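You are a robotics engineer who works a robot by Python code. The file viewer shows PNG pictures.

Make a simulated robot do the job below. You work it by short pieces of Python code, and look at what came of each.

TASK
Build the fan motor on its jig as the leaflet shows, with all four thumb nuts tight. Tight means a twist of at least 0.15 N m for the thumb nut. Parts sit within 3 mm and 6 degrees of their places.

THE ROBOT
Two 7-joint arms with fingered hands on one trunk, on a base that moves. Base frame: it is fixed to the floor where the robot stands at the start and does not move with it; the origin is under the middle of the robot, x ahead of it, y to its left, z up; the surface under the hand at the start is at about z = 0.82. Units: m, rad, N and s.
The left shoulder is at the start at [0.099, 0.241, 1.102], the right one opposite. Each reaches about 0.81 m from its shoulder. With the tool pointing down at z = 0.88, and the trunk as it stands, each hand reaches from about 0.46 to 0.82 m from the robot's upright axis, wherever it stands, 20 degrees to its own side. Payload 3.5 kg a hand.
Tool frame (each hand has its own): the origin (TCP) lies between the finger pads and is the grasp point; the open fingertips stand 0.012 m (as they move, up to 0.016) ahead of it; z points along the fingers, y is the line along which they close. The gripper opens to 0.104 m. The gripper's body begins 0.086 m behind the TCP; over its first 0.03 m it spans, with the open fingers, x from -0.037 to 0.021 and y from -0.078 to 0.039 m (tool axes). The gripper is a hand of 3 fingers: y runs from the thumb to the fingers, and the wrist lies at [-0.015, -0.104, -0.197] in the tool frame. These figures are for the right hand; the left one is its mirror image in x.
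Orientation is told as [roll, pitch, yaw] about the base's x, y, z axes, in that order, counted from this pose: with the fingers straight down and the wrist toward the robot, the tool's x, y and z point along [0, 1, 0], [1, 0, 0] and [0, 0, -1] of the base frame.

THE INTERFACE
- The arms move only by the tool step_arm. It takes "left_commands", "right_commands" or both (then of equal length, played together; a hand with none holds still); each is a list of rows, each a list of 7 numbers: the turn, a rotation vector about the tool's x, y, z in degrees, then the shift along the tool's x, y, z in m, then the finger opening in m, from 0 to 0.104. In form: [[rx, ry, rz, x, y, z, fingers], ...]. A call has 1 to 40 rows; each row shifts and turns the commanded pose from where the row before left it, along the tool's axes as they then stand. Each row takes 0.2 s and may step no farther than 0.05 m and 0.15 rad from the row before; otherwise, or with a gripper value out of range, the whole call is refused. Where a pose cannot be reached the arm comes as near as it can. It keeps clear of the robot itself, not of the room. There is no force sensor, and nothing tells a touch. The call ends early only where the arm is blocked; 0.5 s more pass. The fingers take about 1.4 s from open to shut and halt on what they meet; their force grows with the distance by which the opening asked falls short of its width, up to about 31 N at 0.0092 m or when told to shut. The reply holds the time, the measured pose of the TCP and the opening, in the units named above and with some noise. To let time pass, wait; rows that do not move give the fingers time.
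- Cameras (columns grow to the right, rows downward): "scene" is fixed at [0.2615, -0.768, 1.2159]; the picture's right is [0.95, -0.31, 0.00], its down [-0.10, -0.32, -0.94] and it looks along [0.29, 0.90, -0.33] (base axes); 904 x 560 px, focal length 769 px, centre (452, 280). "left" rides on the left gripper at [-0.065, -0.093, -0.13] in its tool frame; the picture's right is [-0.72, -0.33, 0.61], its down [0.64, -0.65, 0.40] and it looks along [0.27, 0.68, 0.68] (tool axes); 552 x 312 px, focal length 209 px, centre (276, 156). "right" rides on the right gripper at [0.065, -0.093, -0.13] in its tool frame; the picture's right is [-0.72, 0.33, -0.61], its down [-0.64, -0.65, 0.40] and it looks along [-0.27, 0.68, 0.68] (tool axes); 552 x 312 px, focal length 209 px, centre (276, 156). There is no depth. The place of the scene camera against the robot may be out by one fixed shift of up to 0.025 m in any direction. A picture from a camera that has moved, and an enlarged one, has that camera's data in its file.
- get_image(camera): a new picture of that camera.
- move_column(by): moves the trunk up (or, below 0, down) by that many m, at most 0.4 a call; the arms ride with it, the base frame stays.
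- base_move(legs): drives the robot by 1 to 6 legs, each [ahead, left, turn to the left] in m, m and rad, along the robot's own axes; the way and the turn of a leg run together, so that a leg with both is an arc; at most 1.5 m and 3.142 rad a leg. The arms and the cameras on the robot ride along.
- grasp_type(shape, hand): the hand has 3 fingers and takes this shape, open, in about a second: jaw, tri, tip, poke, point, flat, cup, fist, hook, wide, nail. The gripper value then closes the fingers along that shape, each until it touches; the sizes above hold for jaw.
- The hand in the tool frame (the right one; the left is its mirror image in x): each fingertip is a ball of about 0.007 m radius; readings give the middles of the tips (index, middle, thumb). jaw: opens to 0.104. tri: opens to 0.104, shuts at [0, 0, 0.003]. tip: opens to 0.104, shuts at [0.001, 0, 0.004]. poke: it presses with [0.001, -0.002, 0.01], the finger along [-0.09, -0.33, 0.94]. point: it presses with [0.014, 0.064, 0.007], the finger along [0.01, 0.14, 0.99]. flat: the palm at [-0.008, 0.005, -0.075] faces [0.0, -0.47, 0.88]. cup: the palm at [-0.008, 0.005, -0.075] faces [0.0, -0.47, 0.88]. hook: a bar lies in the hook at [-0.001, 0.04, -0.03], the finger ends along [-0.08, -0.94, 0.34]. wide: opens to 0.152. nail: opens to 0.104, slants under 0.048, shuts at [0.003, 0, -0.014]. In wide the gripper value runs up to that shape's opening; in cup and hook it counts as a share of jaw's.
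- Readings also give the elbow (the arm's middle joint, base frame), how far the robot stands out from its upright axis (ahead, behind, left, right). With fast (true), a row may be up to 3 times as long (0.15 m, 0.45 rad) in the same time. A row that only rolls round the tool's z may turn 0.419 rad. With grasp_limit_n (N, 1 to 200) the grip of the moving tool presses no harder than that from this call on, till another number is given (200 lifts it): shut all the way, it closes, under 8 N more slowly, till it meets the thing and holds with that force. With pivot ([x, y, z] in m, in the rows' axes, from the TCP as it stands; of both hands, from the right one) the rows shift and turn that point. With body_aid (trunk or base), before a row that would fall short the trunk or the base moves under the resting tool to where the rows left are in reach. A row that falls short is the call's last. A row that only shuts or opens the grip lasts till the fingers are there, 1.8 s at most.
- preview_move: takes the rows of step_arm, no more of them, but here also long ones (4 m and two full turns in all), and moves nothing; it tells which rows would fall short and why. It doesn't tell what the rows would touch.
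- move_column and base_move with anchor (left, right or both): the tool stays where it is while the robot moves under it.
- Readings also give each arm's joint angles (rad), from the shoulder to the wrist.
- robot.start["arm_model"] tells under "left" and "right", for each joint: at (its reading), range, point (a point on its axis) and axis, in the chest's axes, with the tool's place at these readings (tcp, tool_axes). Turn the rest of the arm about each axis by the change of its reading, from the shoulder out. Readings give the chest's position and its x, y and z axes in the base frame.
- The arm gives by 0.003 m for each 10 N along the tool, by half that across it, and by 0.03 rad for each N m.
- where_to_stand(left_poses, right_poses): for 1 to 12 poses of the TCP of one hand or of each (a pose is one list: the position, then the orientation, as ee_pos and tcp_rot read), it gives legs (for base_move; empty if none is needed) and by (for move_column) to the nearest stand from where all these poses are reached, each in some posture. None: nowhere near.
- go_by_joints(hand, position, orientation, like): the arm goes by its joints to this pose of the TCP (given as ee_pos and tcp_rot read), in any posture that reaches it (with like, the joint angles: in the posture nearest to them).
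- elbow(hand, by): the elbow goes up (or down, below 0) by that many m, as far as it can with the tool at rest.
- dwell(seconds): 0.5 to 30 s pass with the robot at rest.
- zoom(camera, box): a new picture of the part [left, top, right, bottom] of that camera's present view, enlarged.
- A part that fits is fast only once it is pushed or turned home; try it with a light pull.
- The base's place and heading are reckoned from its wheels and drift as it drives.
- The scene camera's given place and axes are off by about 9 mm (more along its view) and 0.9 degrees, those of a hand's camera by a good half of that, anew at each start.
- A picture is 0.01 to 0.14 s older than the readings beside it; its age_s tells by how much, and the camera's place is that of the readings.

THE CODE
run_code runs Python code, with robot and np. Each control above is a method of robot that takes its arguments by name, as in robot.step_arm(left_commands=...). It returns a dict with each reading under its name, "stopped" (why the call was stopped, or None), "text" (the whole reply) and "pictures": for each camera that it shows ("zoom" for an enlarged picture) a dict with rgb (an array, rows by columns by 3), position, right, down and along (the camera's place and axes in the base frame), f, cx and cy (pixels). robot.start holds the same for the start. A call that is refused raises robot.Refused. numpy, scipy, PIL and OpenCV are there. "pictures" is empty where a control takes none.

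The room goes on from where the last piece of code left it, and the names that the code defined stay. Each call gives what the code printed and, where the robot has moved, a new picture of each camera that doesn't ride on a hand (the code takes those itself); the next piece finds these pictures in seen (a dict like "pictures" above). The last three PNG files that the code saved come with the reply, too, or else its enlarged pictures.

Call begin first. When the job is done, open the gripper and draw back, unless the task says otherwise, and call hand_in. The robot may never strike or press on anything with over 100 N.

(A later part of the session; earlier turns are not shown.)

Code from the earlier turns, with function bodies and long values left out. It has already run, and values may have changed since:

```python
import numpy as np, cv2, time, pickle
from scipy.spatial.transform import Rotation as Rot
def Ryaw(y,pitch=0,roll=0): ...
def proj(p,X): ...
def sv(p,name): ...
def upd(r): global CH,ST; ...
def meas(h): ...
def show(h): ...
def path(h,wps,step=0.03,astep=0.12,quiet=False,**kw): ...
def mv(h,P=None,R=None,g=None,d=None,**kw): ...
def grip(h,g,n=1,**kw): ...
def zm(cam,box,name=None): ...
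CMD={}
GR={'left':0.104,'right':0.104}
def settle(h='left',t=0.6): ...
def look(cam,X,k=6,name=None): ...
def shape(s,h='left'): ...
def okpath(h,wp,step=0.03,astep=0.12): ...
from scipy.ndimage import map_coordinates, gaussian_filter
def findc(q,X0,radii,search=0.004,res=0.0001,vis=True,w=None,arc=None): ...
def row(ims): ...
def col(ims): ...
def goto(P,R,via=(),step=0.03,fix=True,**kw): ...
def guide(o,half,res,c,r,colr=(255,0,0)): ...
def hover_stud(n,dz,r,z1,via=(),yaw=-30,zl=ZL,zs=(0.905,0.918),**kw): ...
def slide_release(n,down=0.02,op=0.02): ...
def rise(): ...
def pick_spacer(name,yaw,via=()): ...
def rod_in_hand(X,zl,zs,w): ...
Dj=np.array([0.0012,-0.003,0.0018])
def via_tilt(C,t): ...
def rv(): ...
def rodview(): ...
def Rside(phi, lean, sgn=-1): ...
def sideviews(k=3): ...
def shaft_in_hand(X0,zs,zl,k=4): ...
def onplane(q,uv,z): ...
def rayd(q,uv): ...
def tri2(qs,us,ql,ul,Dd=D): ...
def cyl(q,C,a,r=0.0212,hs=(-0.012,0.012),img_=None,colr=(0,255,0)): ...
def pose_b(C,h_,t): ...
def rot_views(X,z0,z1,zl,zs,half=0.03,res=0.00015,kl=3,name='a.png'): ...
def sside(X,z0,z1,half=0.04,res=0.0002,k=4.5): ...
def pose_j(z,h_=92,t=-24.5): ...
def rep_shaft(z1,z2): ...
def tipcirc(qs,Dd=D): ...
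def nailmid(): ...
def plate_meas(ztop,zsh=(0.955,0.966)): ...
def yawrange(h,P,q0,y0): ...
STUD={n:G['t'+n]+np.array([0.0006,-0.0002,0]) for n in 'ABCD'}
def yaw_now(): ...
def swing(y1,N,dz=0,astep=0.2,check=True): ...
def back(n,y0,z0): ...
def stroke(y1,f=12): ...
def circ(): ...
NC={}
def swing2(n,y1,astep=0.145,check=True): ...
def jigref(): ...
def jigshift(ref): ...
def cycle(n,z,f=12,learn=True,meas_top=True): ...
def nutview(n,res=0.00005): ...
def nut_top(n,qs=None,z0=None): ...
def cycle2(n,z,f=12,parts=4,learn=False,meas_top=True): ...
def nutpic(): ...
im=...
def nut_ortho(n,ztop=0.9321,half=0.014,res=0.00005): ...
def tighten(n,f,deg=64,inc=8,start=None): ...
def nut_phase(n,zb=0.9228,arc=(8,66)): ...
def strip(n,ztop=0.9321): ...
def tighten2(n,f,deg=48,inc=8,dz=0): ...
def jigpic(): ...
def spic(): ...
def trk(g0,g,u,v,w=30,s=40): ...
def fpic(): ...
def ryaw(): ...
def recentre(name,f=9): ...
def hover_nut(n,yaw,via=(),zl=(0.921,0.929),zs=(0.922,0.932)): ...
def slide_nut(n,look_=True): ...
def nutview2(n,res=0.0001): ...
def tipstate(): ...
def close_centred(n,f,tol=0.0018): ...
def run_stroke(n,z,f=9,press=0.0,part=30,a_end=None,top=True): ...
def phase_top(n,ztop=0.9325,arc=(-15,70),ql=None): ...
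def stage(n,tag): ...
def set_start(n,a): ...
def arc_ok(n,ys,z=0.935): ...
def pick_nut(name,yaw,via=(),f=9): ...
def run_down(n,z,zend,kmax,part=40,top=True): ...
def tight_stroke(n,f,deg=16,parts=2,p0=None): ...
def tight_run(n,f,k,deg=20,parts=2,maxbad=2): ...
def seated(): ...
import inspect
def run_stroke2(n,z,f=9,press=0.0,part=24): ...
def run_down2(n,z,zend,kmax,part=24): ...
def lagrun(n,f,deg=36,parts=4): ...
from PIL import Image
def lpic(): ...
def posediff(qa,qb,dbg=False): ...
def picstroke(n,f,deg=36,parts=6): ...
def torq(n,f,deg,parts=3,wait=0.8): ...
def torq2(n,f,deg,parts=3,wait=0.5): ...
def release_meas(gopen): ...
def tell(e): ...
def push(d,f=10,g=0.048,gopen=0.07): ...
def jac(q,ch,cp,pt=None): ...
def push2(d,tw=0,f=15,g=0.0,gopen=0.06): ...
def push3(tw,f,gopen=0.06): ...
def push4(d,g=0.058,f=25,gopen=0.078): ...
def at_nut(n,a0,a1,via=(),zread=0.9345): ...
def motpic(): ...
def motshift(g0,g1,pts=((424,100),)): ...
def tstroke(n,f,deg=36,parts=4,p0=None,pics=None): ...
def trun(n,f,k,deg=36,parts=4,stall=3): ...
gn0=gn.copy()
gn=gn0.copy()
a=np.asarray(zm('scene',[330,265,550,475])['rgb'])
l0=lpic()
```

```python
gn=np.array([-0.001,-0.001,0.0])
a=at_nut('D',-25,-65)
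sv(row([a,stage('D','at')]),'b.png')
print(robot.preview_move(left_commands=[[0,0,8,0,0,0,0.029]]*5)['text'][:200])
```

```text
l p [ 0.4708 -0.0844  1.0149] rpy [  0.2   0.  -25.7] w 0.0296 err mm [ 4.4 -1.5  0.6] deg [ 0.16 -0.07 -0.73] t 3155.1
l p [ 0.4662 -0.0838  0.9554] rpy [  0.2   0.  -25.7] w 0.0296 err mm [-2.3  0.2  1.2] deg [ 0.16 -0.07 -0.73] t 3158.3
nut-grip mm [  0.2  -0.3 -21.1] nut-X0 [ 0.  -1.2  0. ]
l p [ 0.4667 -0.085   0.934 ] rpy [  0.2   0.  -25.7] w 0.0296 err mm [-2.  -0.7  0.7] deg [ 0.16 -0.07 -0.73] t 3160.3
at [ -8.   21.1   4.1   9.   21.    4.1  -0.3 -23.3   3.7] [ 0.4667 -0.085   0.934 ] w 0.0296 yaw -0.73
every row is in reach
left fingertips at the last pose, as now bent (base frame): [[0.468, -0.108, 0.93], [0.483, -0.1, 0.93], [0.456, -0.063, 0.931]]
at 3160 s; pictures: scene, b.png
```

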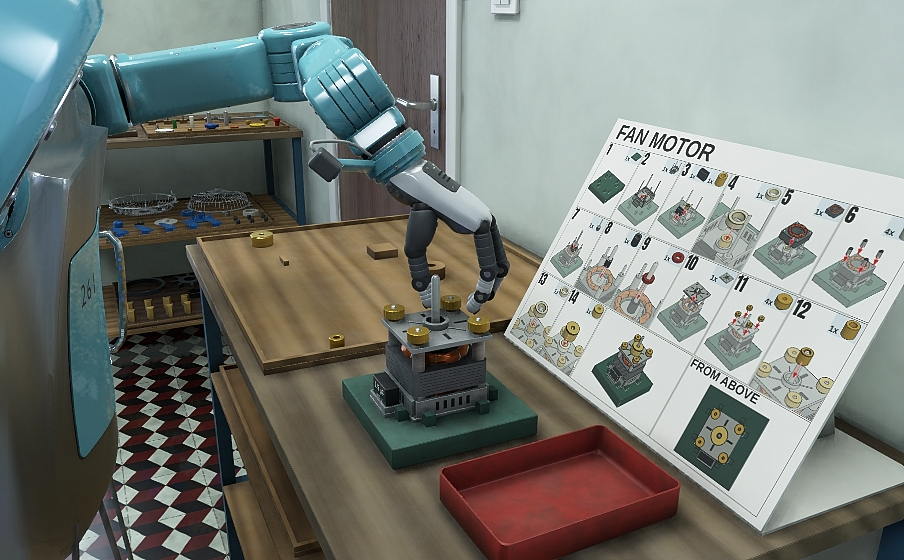

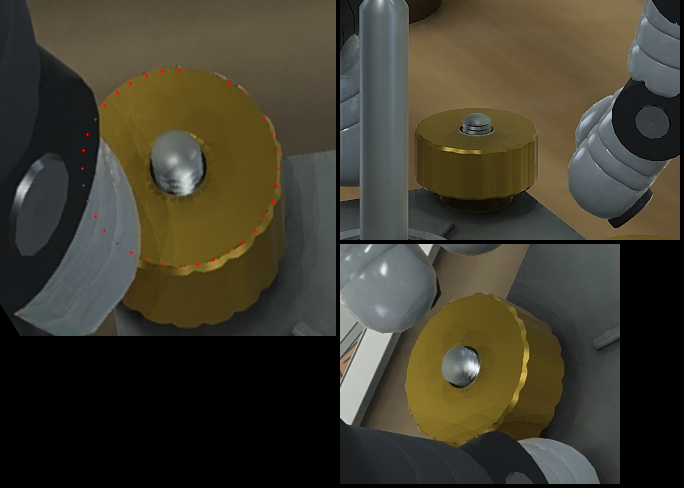

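```python
NC['D'][2][2]+=0.0004; NC['D'][3][2]+=0.0004
trun('D',20,12,stall=5)
```

```text
[regrip [ 2.4 -1.6]]D f 20 turned [-1.7 -2. ] q [1.8 2.2] c0 [ 0.2 -1.1] c1 [0.6 0. ] thumb [-1.4, -1.3, -0.4, -1.8] state [ 0.5 -1.8 25.3] z 0.9345 
D f 20 turned [ 8.1 10.6] q [1.9 3. ] c0 [ 0.7 -1.1] c1 [-2.5 -0.3] thumb [-2.1, 0.8, -0.9, -1.7] state [-5.6 -1.7 25.5] z 0.9348 
[regrip [ 1.6 -0.1]]D f 20 turned [8.9 4.7] q [1.5 1.4] c0 [-0.5  0.9] c1 [-0.7  0.7] thumb [-1.3, 0.4, 1.4, 0.3] state [-2.4  0.3 26.6] z 0.9345 
D f 20 turned [11.7 15. ] q [1.7 2.1] c0 [-0.1  0.7] c1 [-2.   0.4] thumb [-0.5, -0.5, 1.5, 0.3] state [-5.8  0.3 26. ] z 0.9335 
D f 20 turned [-2.4 -1.1] q [1.9 1.4] c0 [-0.2  0.2] c1 [-1.8  1.6] thumb [-2.2, -3.0, -3.6, -1.7] state [-4.  -1.7 24.5] z 0.9349 
D f 20 turned [10.3  9.2] q [1.  1.4] c0 [1.2 2. ] c1 [-0.9  1. ] thumb [-2.7, -3.0, -3.0, 2.1] state [-2.8  2.1 25.6] z 0.9350 
[regrip [-2.8  0.5]][regrip [ 3.1 -0.7]]D f 20 turned [10.   7.8] q [1.4 2. ] c0 [-0.3  0.2] c1 [1.6 5.7] thumb [-1.8, -1.8, -1.9, 8.1] state [-4.1  8.1  9.4] z 0.9364 CUT at 4
[regrip [-2.3 -1.2]]D f 20 turned [-0.1  1. ] q [1.6 2.3] c0 [ 1.3 -0.3] c1 [1.2 0.1] thumb [-0.2, -1.5, -1.5, -3.2] state [-2.1 -3.2 26.1] z 0.9343 
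[regrip [1.7 1.1]]D f 20 turned [ 0.9 -0.1] q [1.3 1.4] c0 [-0.3 -0.2] c1 [-2.6  0.7] thumb [-0.8, -2.1, -2.9] state [-6.9 -2.9 24.9] z 0.9336 CUT at 3
[regrip [-1.6 -0.6]]D f 20 turned [-0.3  1.1] q [1.5 1.9] c0 [1.1 1. ] c1 [0.1 2.2] thumb [-3.0, -1.9, -1.9, -1.9] state [-1.6 -1.9 24.9] z 0.9347 
D f 20 turned [0.4 0.6] q [1.5 1.7] c0 [0.7 1.3] c1 [0.9 1.1] thumb [-1.6, -1.3, -1.3, -1.9] state [-0.5 -1.9 27. ] z 0.9340 
[regrip [-1.9  0.1]]D f 20 turned [-0.6  0.4] q [1.6 2.6] c0 [0.1 1.5] c1 [0.6 5.7] thumb [-2.9, 0.0, -0.7, 6.9] state [-2.9  6.9 12. ] z 0.9376 CUT at 4
sum 50.1 top [ 0.9326 -0.0014] jig [(1, 1), (0, 0)] seated True
at 3295 s; pictures: scene, a.png
```

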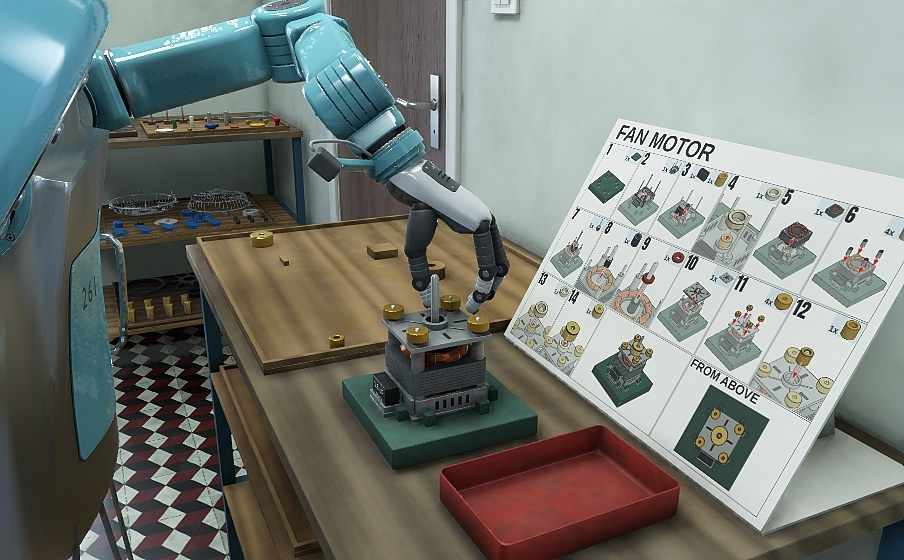

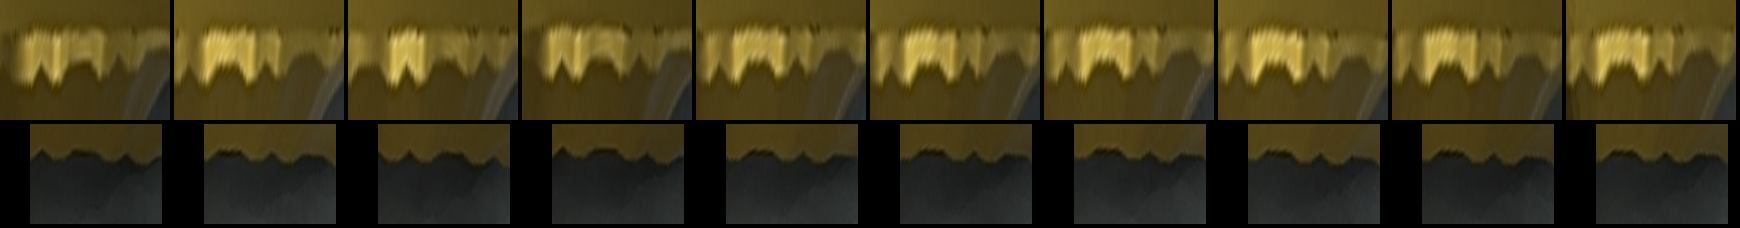

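```python
gn=gn0.copy()
mv('left',d=[0,0,0.075],quiet=True,step=0.01); settle(t=0.5)
goto(np.array([0.42,-0.10,1.05]),Ryaw(-20),fix=False)
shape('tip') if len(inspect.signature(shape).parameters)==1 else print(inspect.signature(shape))
ims=[]
for g in (0.035,0.02):
    grip('left',g); print(g,ST['left_grip_width'],(np.array(ST['left_fingertips'])*1000).round(1).tolist())
    P=meas('left')[0]; ims.append(look('scene',P+[0,0,0.02],4)['rgb'][:,150:750]); ims.append(np.pad(np.asarray(zm('left',[180,90,380,260])['rgb']),((0,0),(0,0),(0,0))))
sv(col([row(ims[:2]),row(ims[2:])]),'a.png')
Image.fromarray(np.asarray(zm('scene',[330,265,550,475])['rgb']).astype(np.uint8)).save('b.png')
```

```text
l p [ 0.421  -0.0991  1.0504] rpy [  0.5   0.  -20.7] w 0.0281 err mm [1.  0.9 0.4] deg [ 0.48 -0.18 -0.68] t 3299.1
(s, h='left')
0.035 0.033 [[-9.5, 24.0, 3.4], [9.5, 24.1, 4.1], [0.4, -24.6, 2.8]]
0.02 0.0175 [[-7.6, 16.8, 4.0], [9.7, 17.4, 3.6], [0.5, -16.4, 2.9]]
at 3301 s; pictures: scene, a.png, b.png
```

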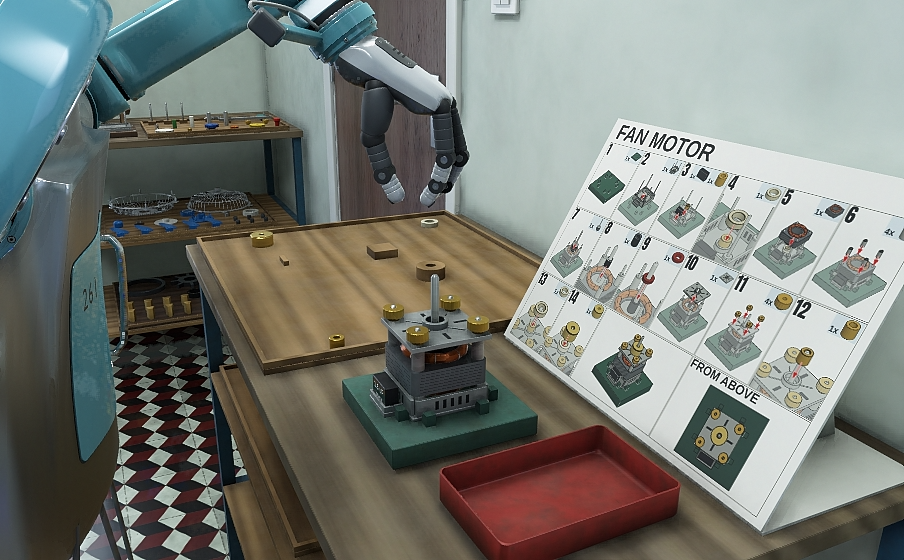

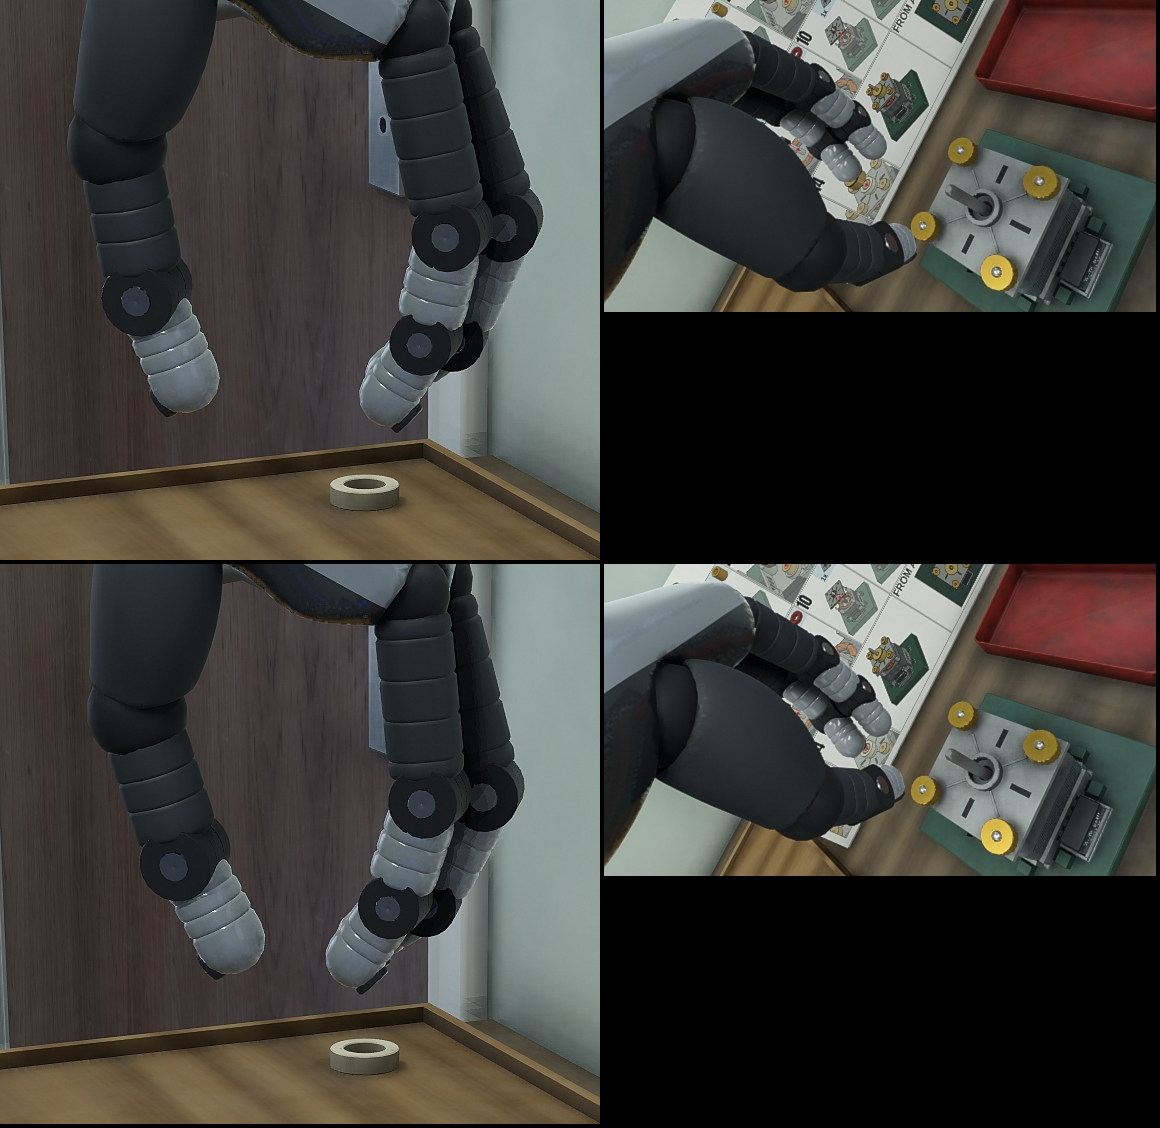

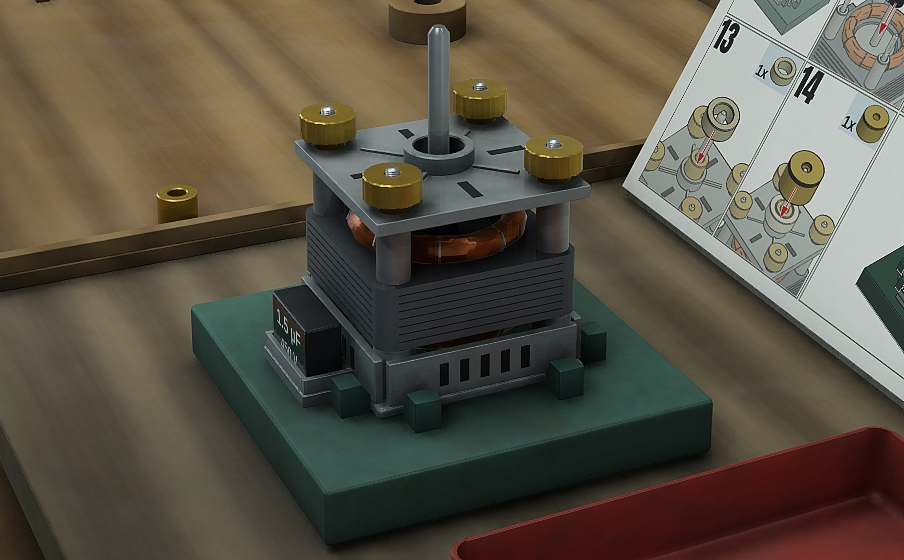

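```python
shape('tip')
ims=[]
for g in (0.035,0.018):
    grip('left',g); print(g,ST['left_grip_width'],(np.array(ST['left_fingertips'])*1000).round(1).tolist())
    P=meas('left')[0]; ims.append(look('scene',P+[0,0,0.02],4)['rgb'][:,150:750]); ims.append(np.pad(np.asarray(zm('left',[180,90,380,260])['rgb']),((0,0),(0,0),(0,0))))
sv(col([row(ims[:2]),row(ims[2:])]),'a.png')
```

```text
0.035 0.0332 [[-0.2, 23.6, 4.2], [9.1, -4.3, -47.1], [-0.6, -24.8, 3.0]]
0.018 0.0182 [[-0.6, 10.9, 2.6], [8.5, -3.9, -47.4], [0.1, -14.3, 0.7]]
at 3304 s; pictures: scene, a.png
```

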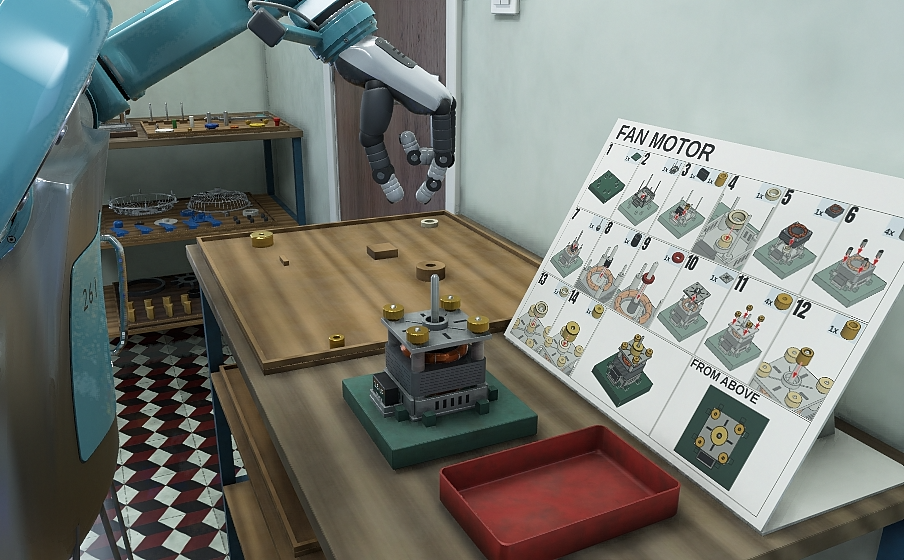

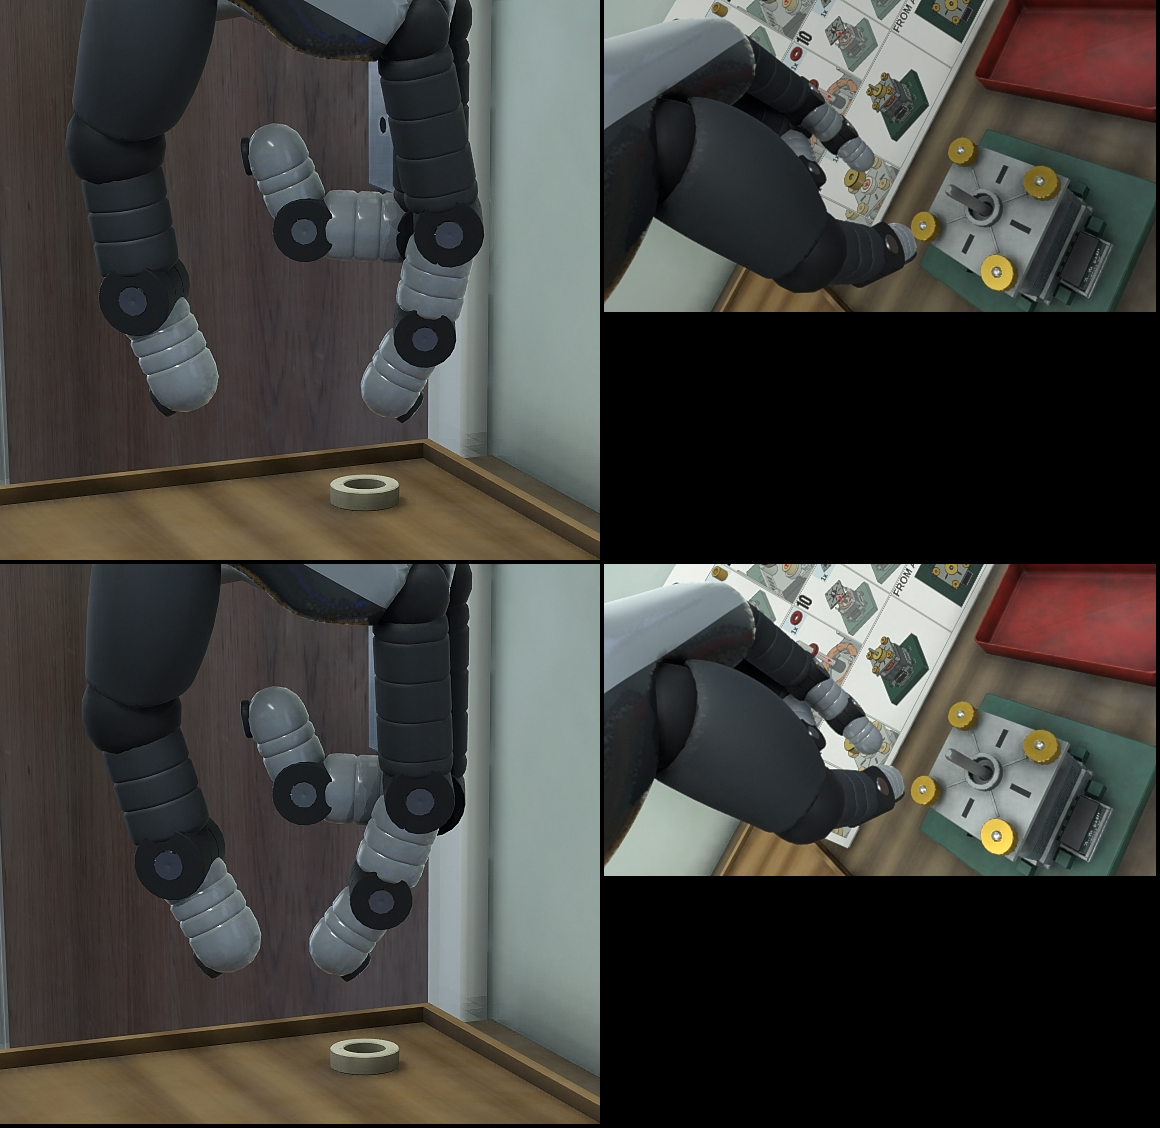

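```python
settle(t=0.5); print(ST['left_grip_width'],(np.array(ST['left_fingertips'])*1000).round(1).tolist())
grip('left',0.04)
def Rs(yaw,beta): return Ryaw(yaw)@Rot.from_rotvec([0,-np.radians(beta),0]).as_matrix()
gs=np.array([0,-0.0005,0.0035])
for n in 'AD':
    N=np.r_[STUD[n][:2],0.929]+Dj
    for beta in (50,60,70):
        out=[]
        for y0 in (-15,0,15,30,45,60):
            wp=[(N+[0,0.03,0.10],Rs(min(y0,10),beta*0.5)),(N+[0,0,0.06],Rs(y0,beta)),(N-Rs(y0,beta)@gs,Rs(y0,beta)),(N-Rs(y0-20,beta)@gs,Rs(y0-20,beta))]
            out.append((y0,okpath('left',wp,0.03,0.12)[0]))
        print(n,beta,out)
```

```text
0.0173 [[-0.7, 15.0, 4.3], [9.4, -4.3, -46.9], [0.3, -17.8, 3.2]]
NO: left hand would fall short: row 13 (row 13: joint 6, 7 at its end (1 is at the shoulder); short by 0.005 m and 0.087 rad; another posture of the arm reaches the last pose; with body_aid the robot looks for a place from which the rows are in reach)
NO: left hand would fall short: row 13, 14, 15, 16, 17 (row 13: joint 6, 7 at its end (1 is at the shoulder); short by 0.005 m and 0.105 rad; another posture of the arm reaches the last pose; with body_aid the robot looks for a place from which the rows are in reach)
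A 50 [(-15, True), (0, True), (15, True), (30, True), (45, False), (60, False)]
NO: left hand would fall short: row 14, 16 (row 14: joint 6, 7 at its end (1 is at the shoulder); short by 0.006 m and 0.105 rad; another posture of the arm reaches the last pose; with body_aid the robot looks for a place from which the rows are in reach)
NO: left hand would fall short: row 13, 14, 15, 16, 17 (row 13: joint 6, 7 at its end (1 is at the shoulder); short by 0.003 m and 0.052 rad; the last pose is in reach with the trunk moved by 0.1 m; with body_aid the robot looks for a place from which the rows are in reach)
A 60 [(-15, True), (0, True), (15, True), (30, True), (45, False), (60, False)]
NO: left hand would fall short: row 14, 15, 16, 17 (row 14: joint 6, 7 at its end (1 is at the shoulder); short by 0.005 m and 0.105 rad; another posture of the arm reaches the last pose; with body_aid the robot looks for a place from which the rows are in reach)
NO: left hand would fall short: row 13, 14, 15, 16, 17, 18 (row 13: joint 6, 7 at its end (1 is at the shoulder); short by 0.005 m and 0.105 rad; the last pose is in reach with the trunk moved by 0.1 m; with body_aid the robot looks for a place from which the rows are in reach)
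A 70 [(-15, True), (0, True), (15, True), (30, True), (45, False), (60, False)]
NO: left hand would fall short: row 15, 16 (row 15: joint 6, 7 at its end (1 is at the shoulder); short by 0.006 m and 0.122 rad; another posture of the arm reaches the last pose; with body_aid the robot looks for a place from which the rows are in reach)
D 50 [(-15, True), (0, True), (15, True), (30, True), (45, True), (60, False)]
NO: left hand would fall short: row 15, 16 (row 15: joint 6, 7 at its end (1 is at the shoulder); short by 0.004 m and 0.087 rad; another posture of the arm reaches the last pose; with body_aid the robot looks for a place from which the rows are in reach)
D 60 [(-15, True), (0, True), (15, True), (30, True), (45, True), (60, False)]
NO: left hand would fall short: row 15, 16 (row 15: joint 6, 7 at its end (1 is at the shoulder); short by 0.006 m and 0.122 rad; another posture of the arm reaches the last pose; with body_aid the robot looks for a place from which the rows are in reach)
D 70 [(-15, True), (0, True), (15, True), (30, True), (45, True), (60, False)]
at 3306 s; pictures: scene
```

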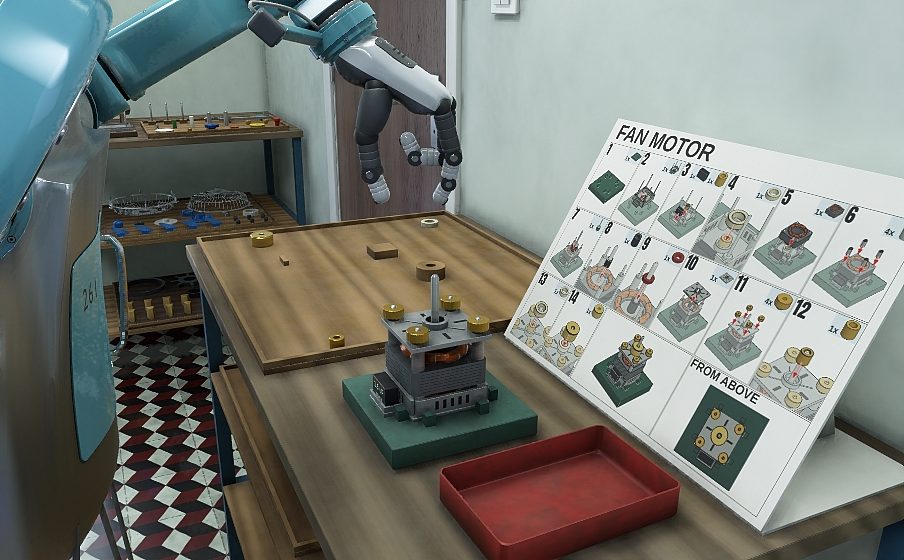

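```python
BETA=62
N=np.r_[STUD['A'][:2],0.929]+Dj; R=Rs(20,BETA)
goto(N+[0,0,0.06]-R@gs,R,via=[(N+[0,0.03,0.11],Rs(5,30))],fix=False)
grip('left',0.036)
goto(N+[0,0,0.02]-R@gs,R,step=0.008)
def sviews(n):
    X0=np.r_[STUD[n][:2],0.9325]
    qs=look('scene',X0+[0,0,0.003],6); ql=look('left',X0+Dj,4)
    return qs,ql
qs,ql=sviews('A'); X,a=findc(ql,np.r_[STUD['A'][:2],0.9325]+Dj,[0.0098],0.006); P,R=meas('left')
print('nut - grip (base mm)',((X-(P+R@gs))*1000).round(1))
sv(row([qs['rgb'][80:480,200:700],col([ql['rgb'],a[:,:552]])]),'a.png')
```

```text
l p [ 0.4048 -0.0879  0.9931] rpy [-61.8   0.   19.5] w 0.0391 err mm [1.8 0.3 0.7] deg [ 0.22  0.08 -0.52] t 3309.3
l p [ 0.402  -0.0865  0.9516] rpy [-61.7  -0.1  19.4] w 0.0358 err mm [-1.   1.7 -0.8] deg [ 0.31 -0.01 -0.58] t 3312.0
nut - grip (base mm) [  3.3  -1.5 -15.6]
at 3312 s; pictures: scene, a.png
```

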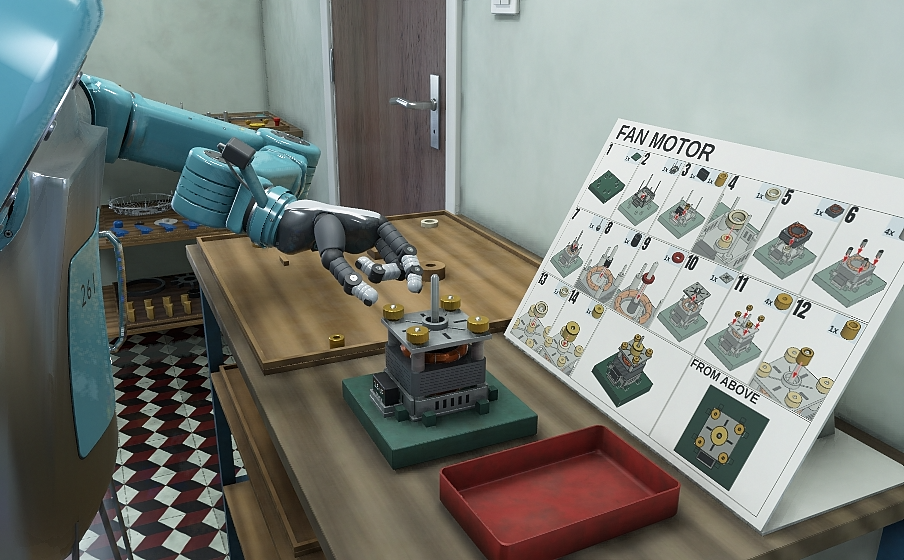

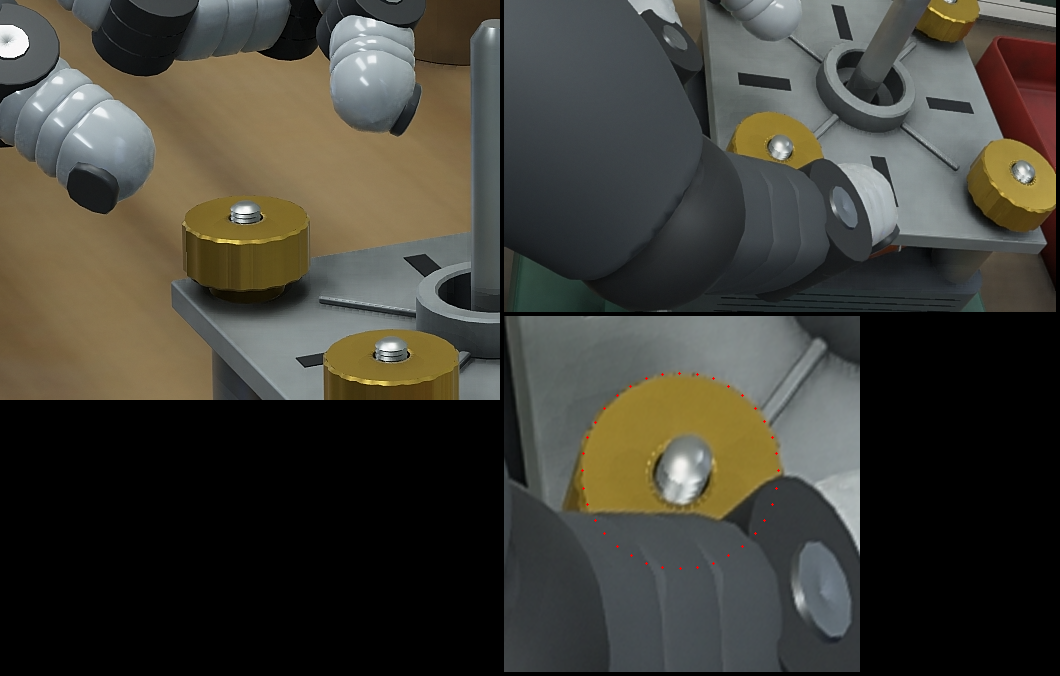

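```python
def sidecheck(n,name=None):
    qs,ql=sviews(n); X0=np.r_[STUD[n][:2],0.9325]+Dj; X,a=findc(ql,X0,[0.0098],0.006); P,R=meas('left')
    t=np.array(ST['left_fingertips']); mid=P+R@((t[0]+t[2])/2)
    dd=X-(P+R@gs); yv=R[:,1].copy(); uv=np.cross([0,0,1],yv)*-1
    print('nut-grip: along y %.1f, ahead %.1f, top above tips %.1f'%(dd@yv*1000,dd@uv*1000,dd[2]*1000),'tips',(t[[0,2]]*1000).round(1).tolist(),'P',P)
    im=np.asarray(qs['rgb']).astype(np.uint8).copy(); il=np.asarray(ql['rgb']).astype(np.uint8).copy()
    for k in (0,2):
        W=P+R@t[k]
        u,v=proj(qs,W-Dj); cv2.circle(im,(int(u),int(v)),int(0.007*qs['f']/np.linalg.norm(W-qs['position'])),(255,0,0),1)
        u,v=proj(ql,W); cv2.circle(il,(int(u),int(v)),int(0.007*ql['f']/np.linalg.norm(W-ql['position'])),(255,0,0),1)
    return dd,row([im[130:442,230:680],il])
mv('left',d=[0.003,-0.0015,-0.009],step=0.004,quiet=True); settle(t=0.5); dd,i1=sidecheck('A')
mv('left',d=[dd[0]*0.8,dd[1]*0.8,dd[2]-0.002],step=0.003,quiet=True); settle(t=0.5); dd,i2=sidecheck('A')
sv(col([i1,i2]),'a.png')
```

```text
nut-grip: along y -1.3, ahead -2.9, top above tips -6.2 tips [[-0.6, 24.5, 4.1], [-0.4, -25.7, 3.1]] P [ 0.4053 -0.0897  0.9422]
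nut-grip: along y 0.0, ahead 0.6, top above tips 0.6 tips [[-0.6, 24.5, 4.1], [-0.4, -25.7, 3.1]] P [ 0.403  -0.0862  0.9354]
at 3315 s; pictures: scene, a.png
```

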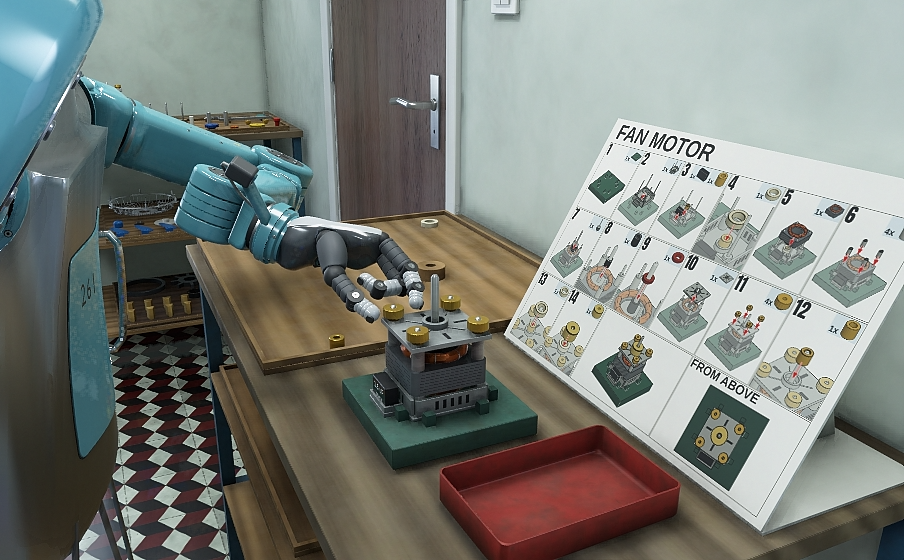

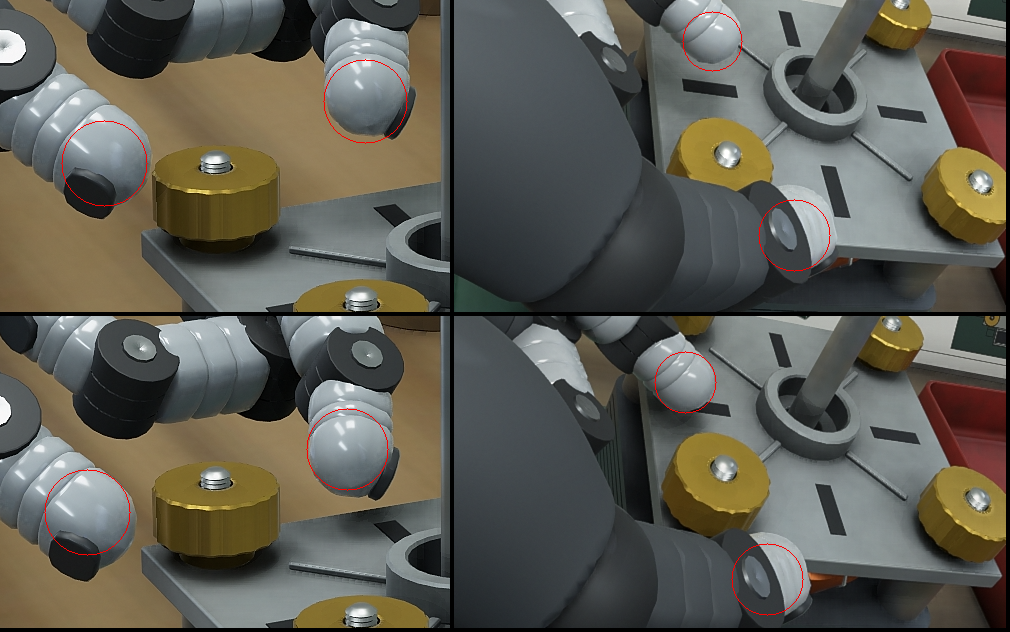

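```python
def phase_far(n,ql=None,ztop=0.9325,span=80):
    X0=np.r_[STUD[n][:2],ztop]+Dj; ql=ql or look('left',X0,6)
    X,a=findc(ql,X0,[0.0098],0.004)
    d=ql['position'][:2]-X[:2]; az=np.degrees(np.arctan2(d[1],d[0]))+180
    th=np.radians(az+np.arange(-span,span,0.5)); rr=np.arange(0.008,0.0125,0.00004); Xc=X-[0,0,0.0006]
    Pts=np.zeros((len(rr),len(th),3)); Pts[...,0]=Xc[0]+np.outer(rr,np.cos(th)); Pts[...,1]=Xc[1]+np.outer(rr,np.sin(th)); Pts[...,2]=Xc[2]
    uv=proj(ql,Pts).astype(np.float32)-0.5; im=cv2.remap(np.asarray(ql['rgb']).astype(np.uint8),uv[...,0],uv[...,1],cv2.INTER_CUBIC); f=im.astype(float)
    yel=gaussian_filter((f[...,0]-f[...,2])/(f[...,0]+f[...,2]+8),1); m=np.minimum.accumulate(np.clip((yel-0.15)/0.3,0,1),0); re=rr[0]+m.sum(0)*0.00004
    t=th-th.mean(); A=np.c_[np.cos(18*th),np.sin(18*th),np.ones_like(t),t,t*t,t**3,t**4]; w=np.ones(len(t))
    for j in range(6):
        c=np.linalg.lstsq(A*w[:,None],re*w,rcond=None)[0]; r_=re-A@c; w=1/(1+(r_/0.0001)**2)
    return np.degrees(np.arctan2(c[1],c[0]))/18%20,np.hypot(c[0],c[1])/(1.5*np.median(np.abs(r_))+1e-9),im,X
mv('left',d=[0,-0.0003,-0.0032],step=0.002,quiet=True); settle(t=0.5); dd,i1=sidecheck('A')
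for k in range(2): p=phase_far('A'); print(p[:2])
SN={}
SN['A']=dict(y0=20,N=CMD['left'][0]+CMD['left'][1]@gs,sgn=1,beta=BETA)
def sswing(n,ya,yb,st=2.5,g=None):
    s=SN[n]; k=max(1,int(np.ceil(abs(yb-ya)/st))); wps=[]
    for i in range(1,k+1):
        R=Rs(ya+(yb-ya)*i/k,s['beta']); wps.append((s['N']-R@gs,R,GR['left']))
    return path('left',wps,step=0.03,astep=0.149,quiet=True)
def tp(): return (np.array(ST['left_fingertips'])[[0,2]]*1000).round(1).tolist()
grip('left',0.0,grasp_limit_n=8); print('8N',tp()); grip('left',0.0,grasp_limit_n=15); print('15N',tp()); dd,i2=sidecheck('A')
sswing('A',20,14); print(tp()); sswing('A',14,8); print(tp()); dd,i3=sidecheck('A')
grip('left',0.036); sswing('A',8,20,st=4); settle(t=0.5); p1=phase_far('A'); print(p1[:2],'turned',(p[0]-p1[0]+3)%20-3,seated())
sv(col([i1,i2,i3,row([p[2],p1[2]])]),'a.png')
```

```text
nut-grip: along y 1.2, ahead -0.9, top above tips 4.8 tips [[-0.6, 24.5, 4.1], [-0.4, -25.7, 3.1]] P [ 0.4034 -0.0882  0.9312]
(np.float64(9.089088936357355), np.float64(1.1582690329114285))
(np.float64(9.091206421750714), np.float64(1.1698807935692006))
8N [[-0.8, 11.7, 4.1], [0.2, -16.5, 3.3]]
15N [[-2.9, 12.5, 4.1], [-1.4, -16.1, 2.5]]
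nut-grip: along y -1.1, ahead -0.5, top above tips 6.1 tips [[-2.9, 12.5, 4.1], [-1.4, -16.1, 2.5]] P [ 0.4046 -0.0873  0.9299]
[[-2.9, 12.5, 4.1], [-0.9, -15.1, 3.0]]
[[-4.0, 11.2, 4.0], [-2.4, -15.2, 3.0]]
nut-grip: along y -0.4, ahead -3.4, top above tips 6.5 tips [[-4.0, 11.2, 4.0], [-2.4, -15.2, 3.0]] P [ 0.4046 -0.0899  0.9294]
(np.float64(9.589673199820638), np.float64(1.0635854393973165)) turned -0.4984667780699237 True
at 3324 s; pictures: scene, a.png
```

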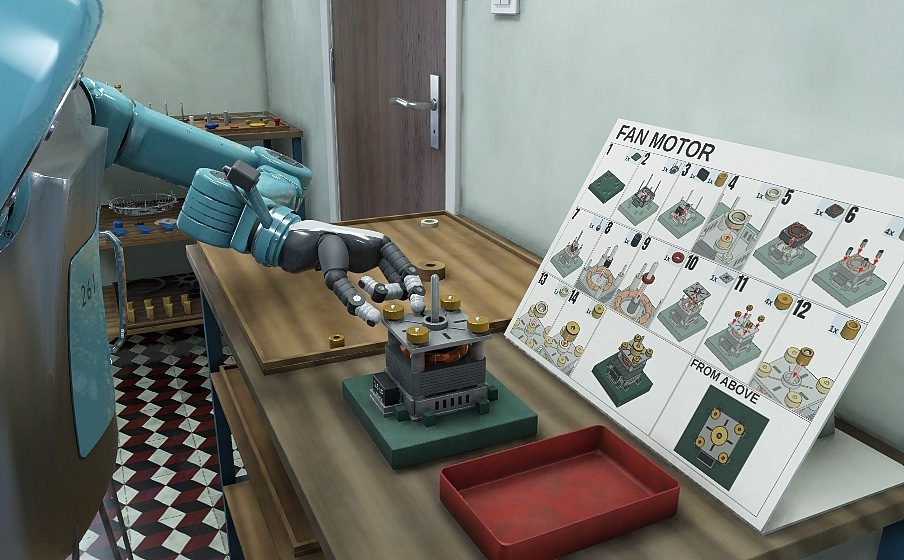

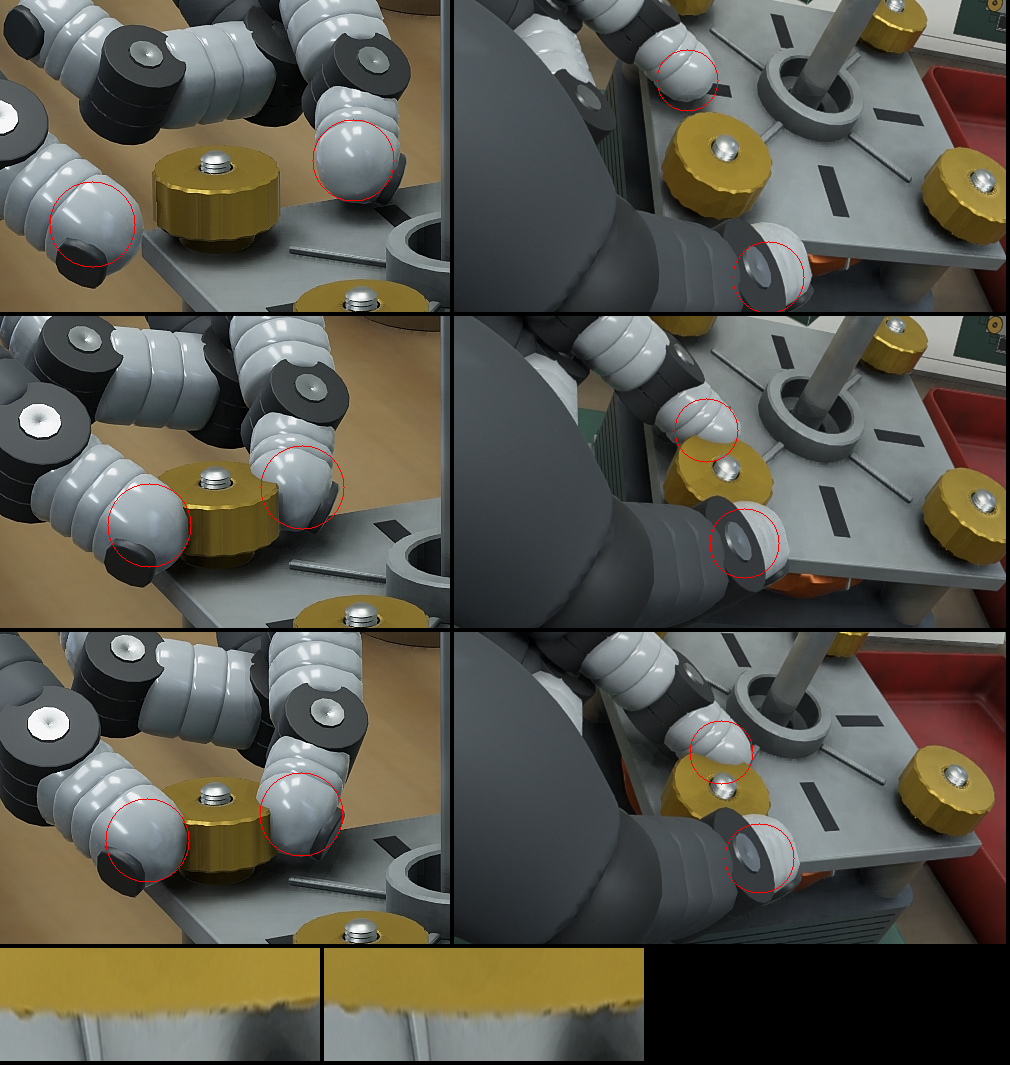

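```python
def scentre(n,top=0.004,tol=0.0007):
    s=SN[n]
    for k in range(3):
        X0=np.r_[STUD[n][:2],0.9325]+Dj; ql=look('left',X0,6); X,a=findc(ql,X0,[0.0098],0.005); P,R=meas('left'); dd=X-(P+R@gs); dd[2]-=top
        if np.abs(dd[:2]).max()<tol*1.5 and abs(dd[2])<0.0012: break
        s['N']=s['N']+dd*0.7; R=Rs(s['y0'],s['beta']); mv('left',s['N']-R@gs,R,quiet=True); settle(t=0.5)
    return dd,ql
def sphase(n,ql=None): return phase_top(n,arc=(0,75),ql=ql)
def sstroke(n,f,deg=18,parts=3,p0=None,ims=None):
    s=SN[n]; dd,ql=scentre(n); p0=sphase(n,ql); bad=False
    grip('left',0.0,grasp_limit_n=8); grip('left',0.0,grasp_limit_n=f); lg=[tp()]
    for i in range(parts):
        sswing(n,s['y0']-deg*i/parts,s['y0']-deg*(i+1)/parts,st=3); lg.append(tp()); t=np.array(lg[-1]); ye=s['y0']-deg*(i+1)/parts
        if ST['stopped'] or np.abs(t[:,0]).max()>6 or t[0,1]-t[1,1]<22: bad=True; break
    if ims is not None: ims.append(sidecheck(n)[1])
    grip('left',0.036); sswing(n,ye,s['y0'],st=4); settle(t=0.5); p1=sphase(n); d=(p0[0]-p1[0]+2)%20-2
    print(n,'f',f,'turned',d.round(1),'q',p0[1],p1[1],'dd',(dd*1000).round(1),'tips',lg,'CUT' if bad else '')
    return d,row([p0[2],p1[2]]),bad
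ims=[]; d,im,bad=sstroke('A',21,ims=ims); print(seated())
sv(col(ims+[im]),'a.png')
```

```text
Traceback (most recent call last):
  File "code263", line 19, in <module>
    ims=[]; d,im,bad=sstroke('A',21,ims=ims); print(seated())
                     ~~~~~~~^^^^^^^^^^^^^^^^
  File "code263", line 10, in sstroke
    s=SN[n]; dd,ql=scentre(n); p0=sphase(n,ql); bad=False
                                  ~~~~~~^^^^^^
  File "code263", line 8, in sphase
    def sphase(n,ql=None): return phase_top(n,arc=(0,75),ql=ql)
                                  ~~~~~~~~~^^^^^^^^^^^^^^^^^^^^
  File "code203", line 17, in phase_top
    return np.array([p1,p2]),np.round([q1,q2],1),col([im,np.pad(im2,((0,0),(30,im.shape[1]-im2.shape[1]-30),(0,0)))])
                                                         ~~~~~~^^^^^^^^^^^^^^^^^^^^^^^^^^^^^^^^^^^^^^^^^^^^^^^^^^^^
ValueError: index can't contain negative values
at 3325 s; pictures: scene, 5463_zoom.png, 5467_zoom.png
```

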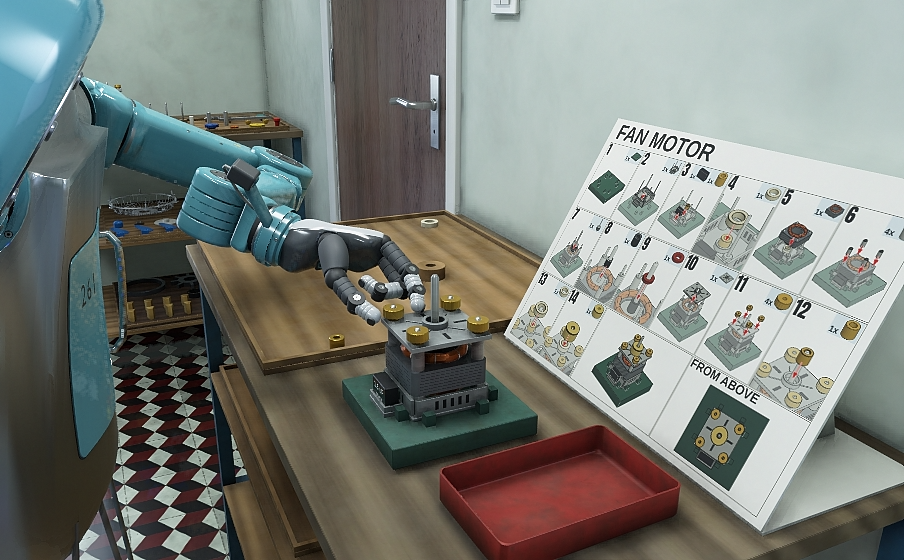

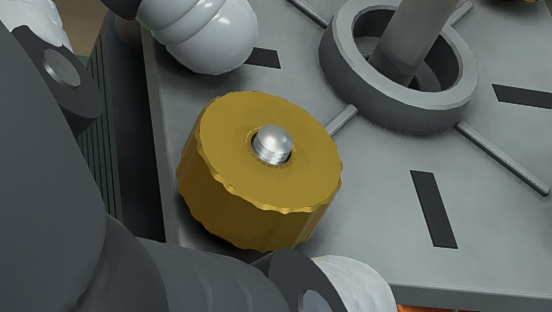

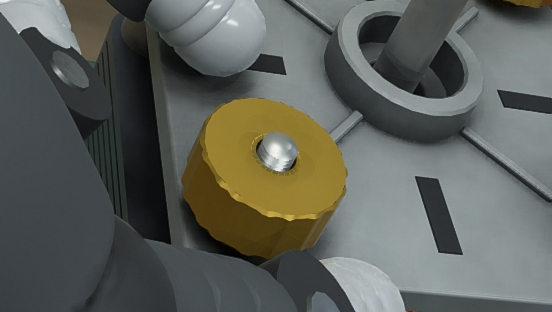

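```python
def sphase(n,ql=None,ztop=0.9325,arc=(-55,55),arc2=(-55,25)):
    X0=np.r_[STUD[n][:2],ztop]+Dj; ql=ql or look('left',X0-[0,0,0.003],6)
    X,a=findc(ql,X0,[0.0098],0.0045)
    d=ql['position'][:2]-X[:2]; az=np.degrees(np.arctan2(d[1],d[0]))
    def polar(Xc,th,rr):
        Pts=np.zeros((len(rr),len(th),3)); Pts[...,0]=Xc[0]+np.outer(rr,np.cos(th)); Pts[...,1]=Xc[1]+np.outer(rr,np.sin(th)); Pts[...,2]=Xc[2]
        uv=proj(ql,Pts).astype(np.float32)-0.5; return cv2.remap(np.asarray(ql['rgb']).astype(np.uint8),uv[...,0],uv[...,1],cv2.INTER_CUBIC)
    def fit(th,re):
        t=th-th.mean(); A=np.c_[np.cos(18*th),np.sin(18*th),np.ones_like(t),t,t*t]; w=np.ones(len(t))
        for j in range(6):
            c=np.linalg.lstsq(A*w[:,None],re*w,rcond=None)[0]; r_=re-A@c; w=1/(1+(r_/0.00015)**2)
        return np.degrees(np.arctan2(c[1],c[0]))/18%20,np.hypot(c[0],c[1])/(1.5*np.median(np.abs(r_))+1e-9)
    th=np.radians(az+np.arange(arc[0],arc[1],0.5)); rr=np.arange(0.0092,0.0116,0.00004); im=polar(X,th,rr)
    g=gaussian_filter(np.log(im[...,1].astype(float)+10),(1.5,1.5)); gr=-np.gradient(g,axis=0); w=np.maximum(gr-0.5*gr.max(0),1e-9); p1,q1=fit(th,(w*rr[:,None]).sum(0)/w.sum(0))
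    th2=np.radians(az+np.arange(arc2[0],arc2[1],0.5)); rr2=np.arange(0.0085,0.0125,0.00004); im2=polar(X-[0,0,0.0091],th2,rr2); f=im2.astype(float)
    yel=gaussian_filter((f[...,0]-f[...,2])/(f[...,0]+f[...,2]+8),1); m=np.minimum.accumulate(np.clip((yel-0.28)/0.2,0,1),0); p2,q2=fit(th2,rr2[0]+m.sum(0)*0.00004)
    return np.array([p1,p2]),np.round([q1,q2],1),col([im,im2])
ims=[]; d,im,bad=sstroke('A',21,ims=ims); print(seated())
sv(col(ims+[im]),'a.png')
```

```text
nut-grip: along y 0.2, ahead -2.2, top above tips 5.6 tips [[-0.8, 11.6, 4.5], [-2.4, -16.0, 3.5]] P [ 0.4053 -0.0895  0.9304]
A f 21 turned [1.5 3.3] q [1.9 1.1] [1.5 1.4] dd [-0.8  0.   0.9] tips [[[-0.5, 12.3, 4.6], [-0.7, -15.2, 2.7]], [[-0.5, 12.3, 4.6], [-0.7, -15.2, 2.7]], [[-0.5, 12.3, 4.6], [-0.7, -15.2, 2.7]], [[-0.8, 11.6, 4.5], [-2.4, -16.0, 3.5]]] 
True
at 3332 s; pictures: scene, a.png
```

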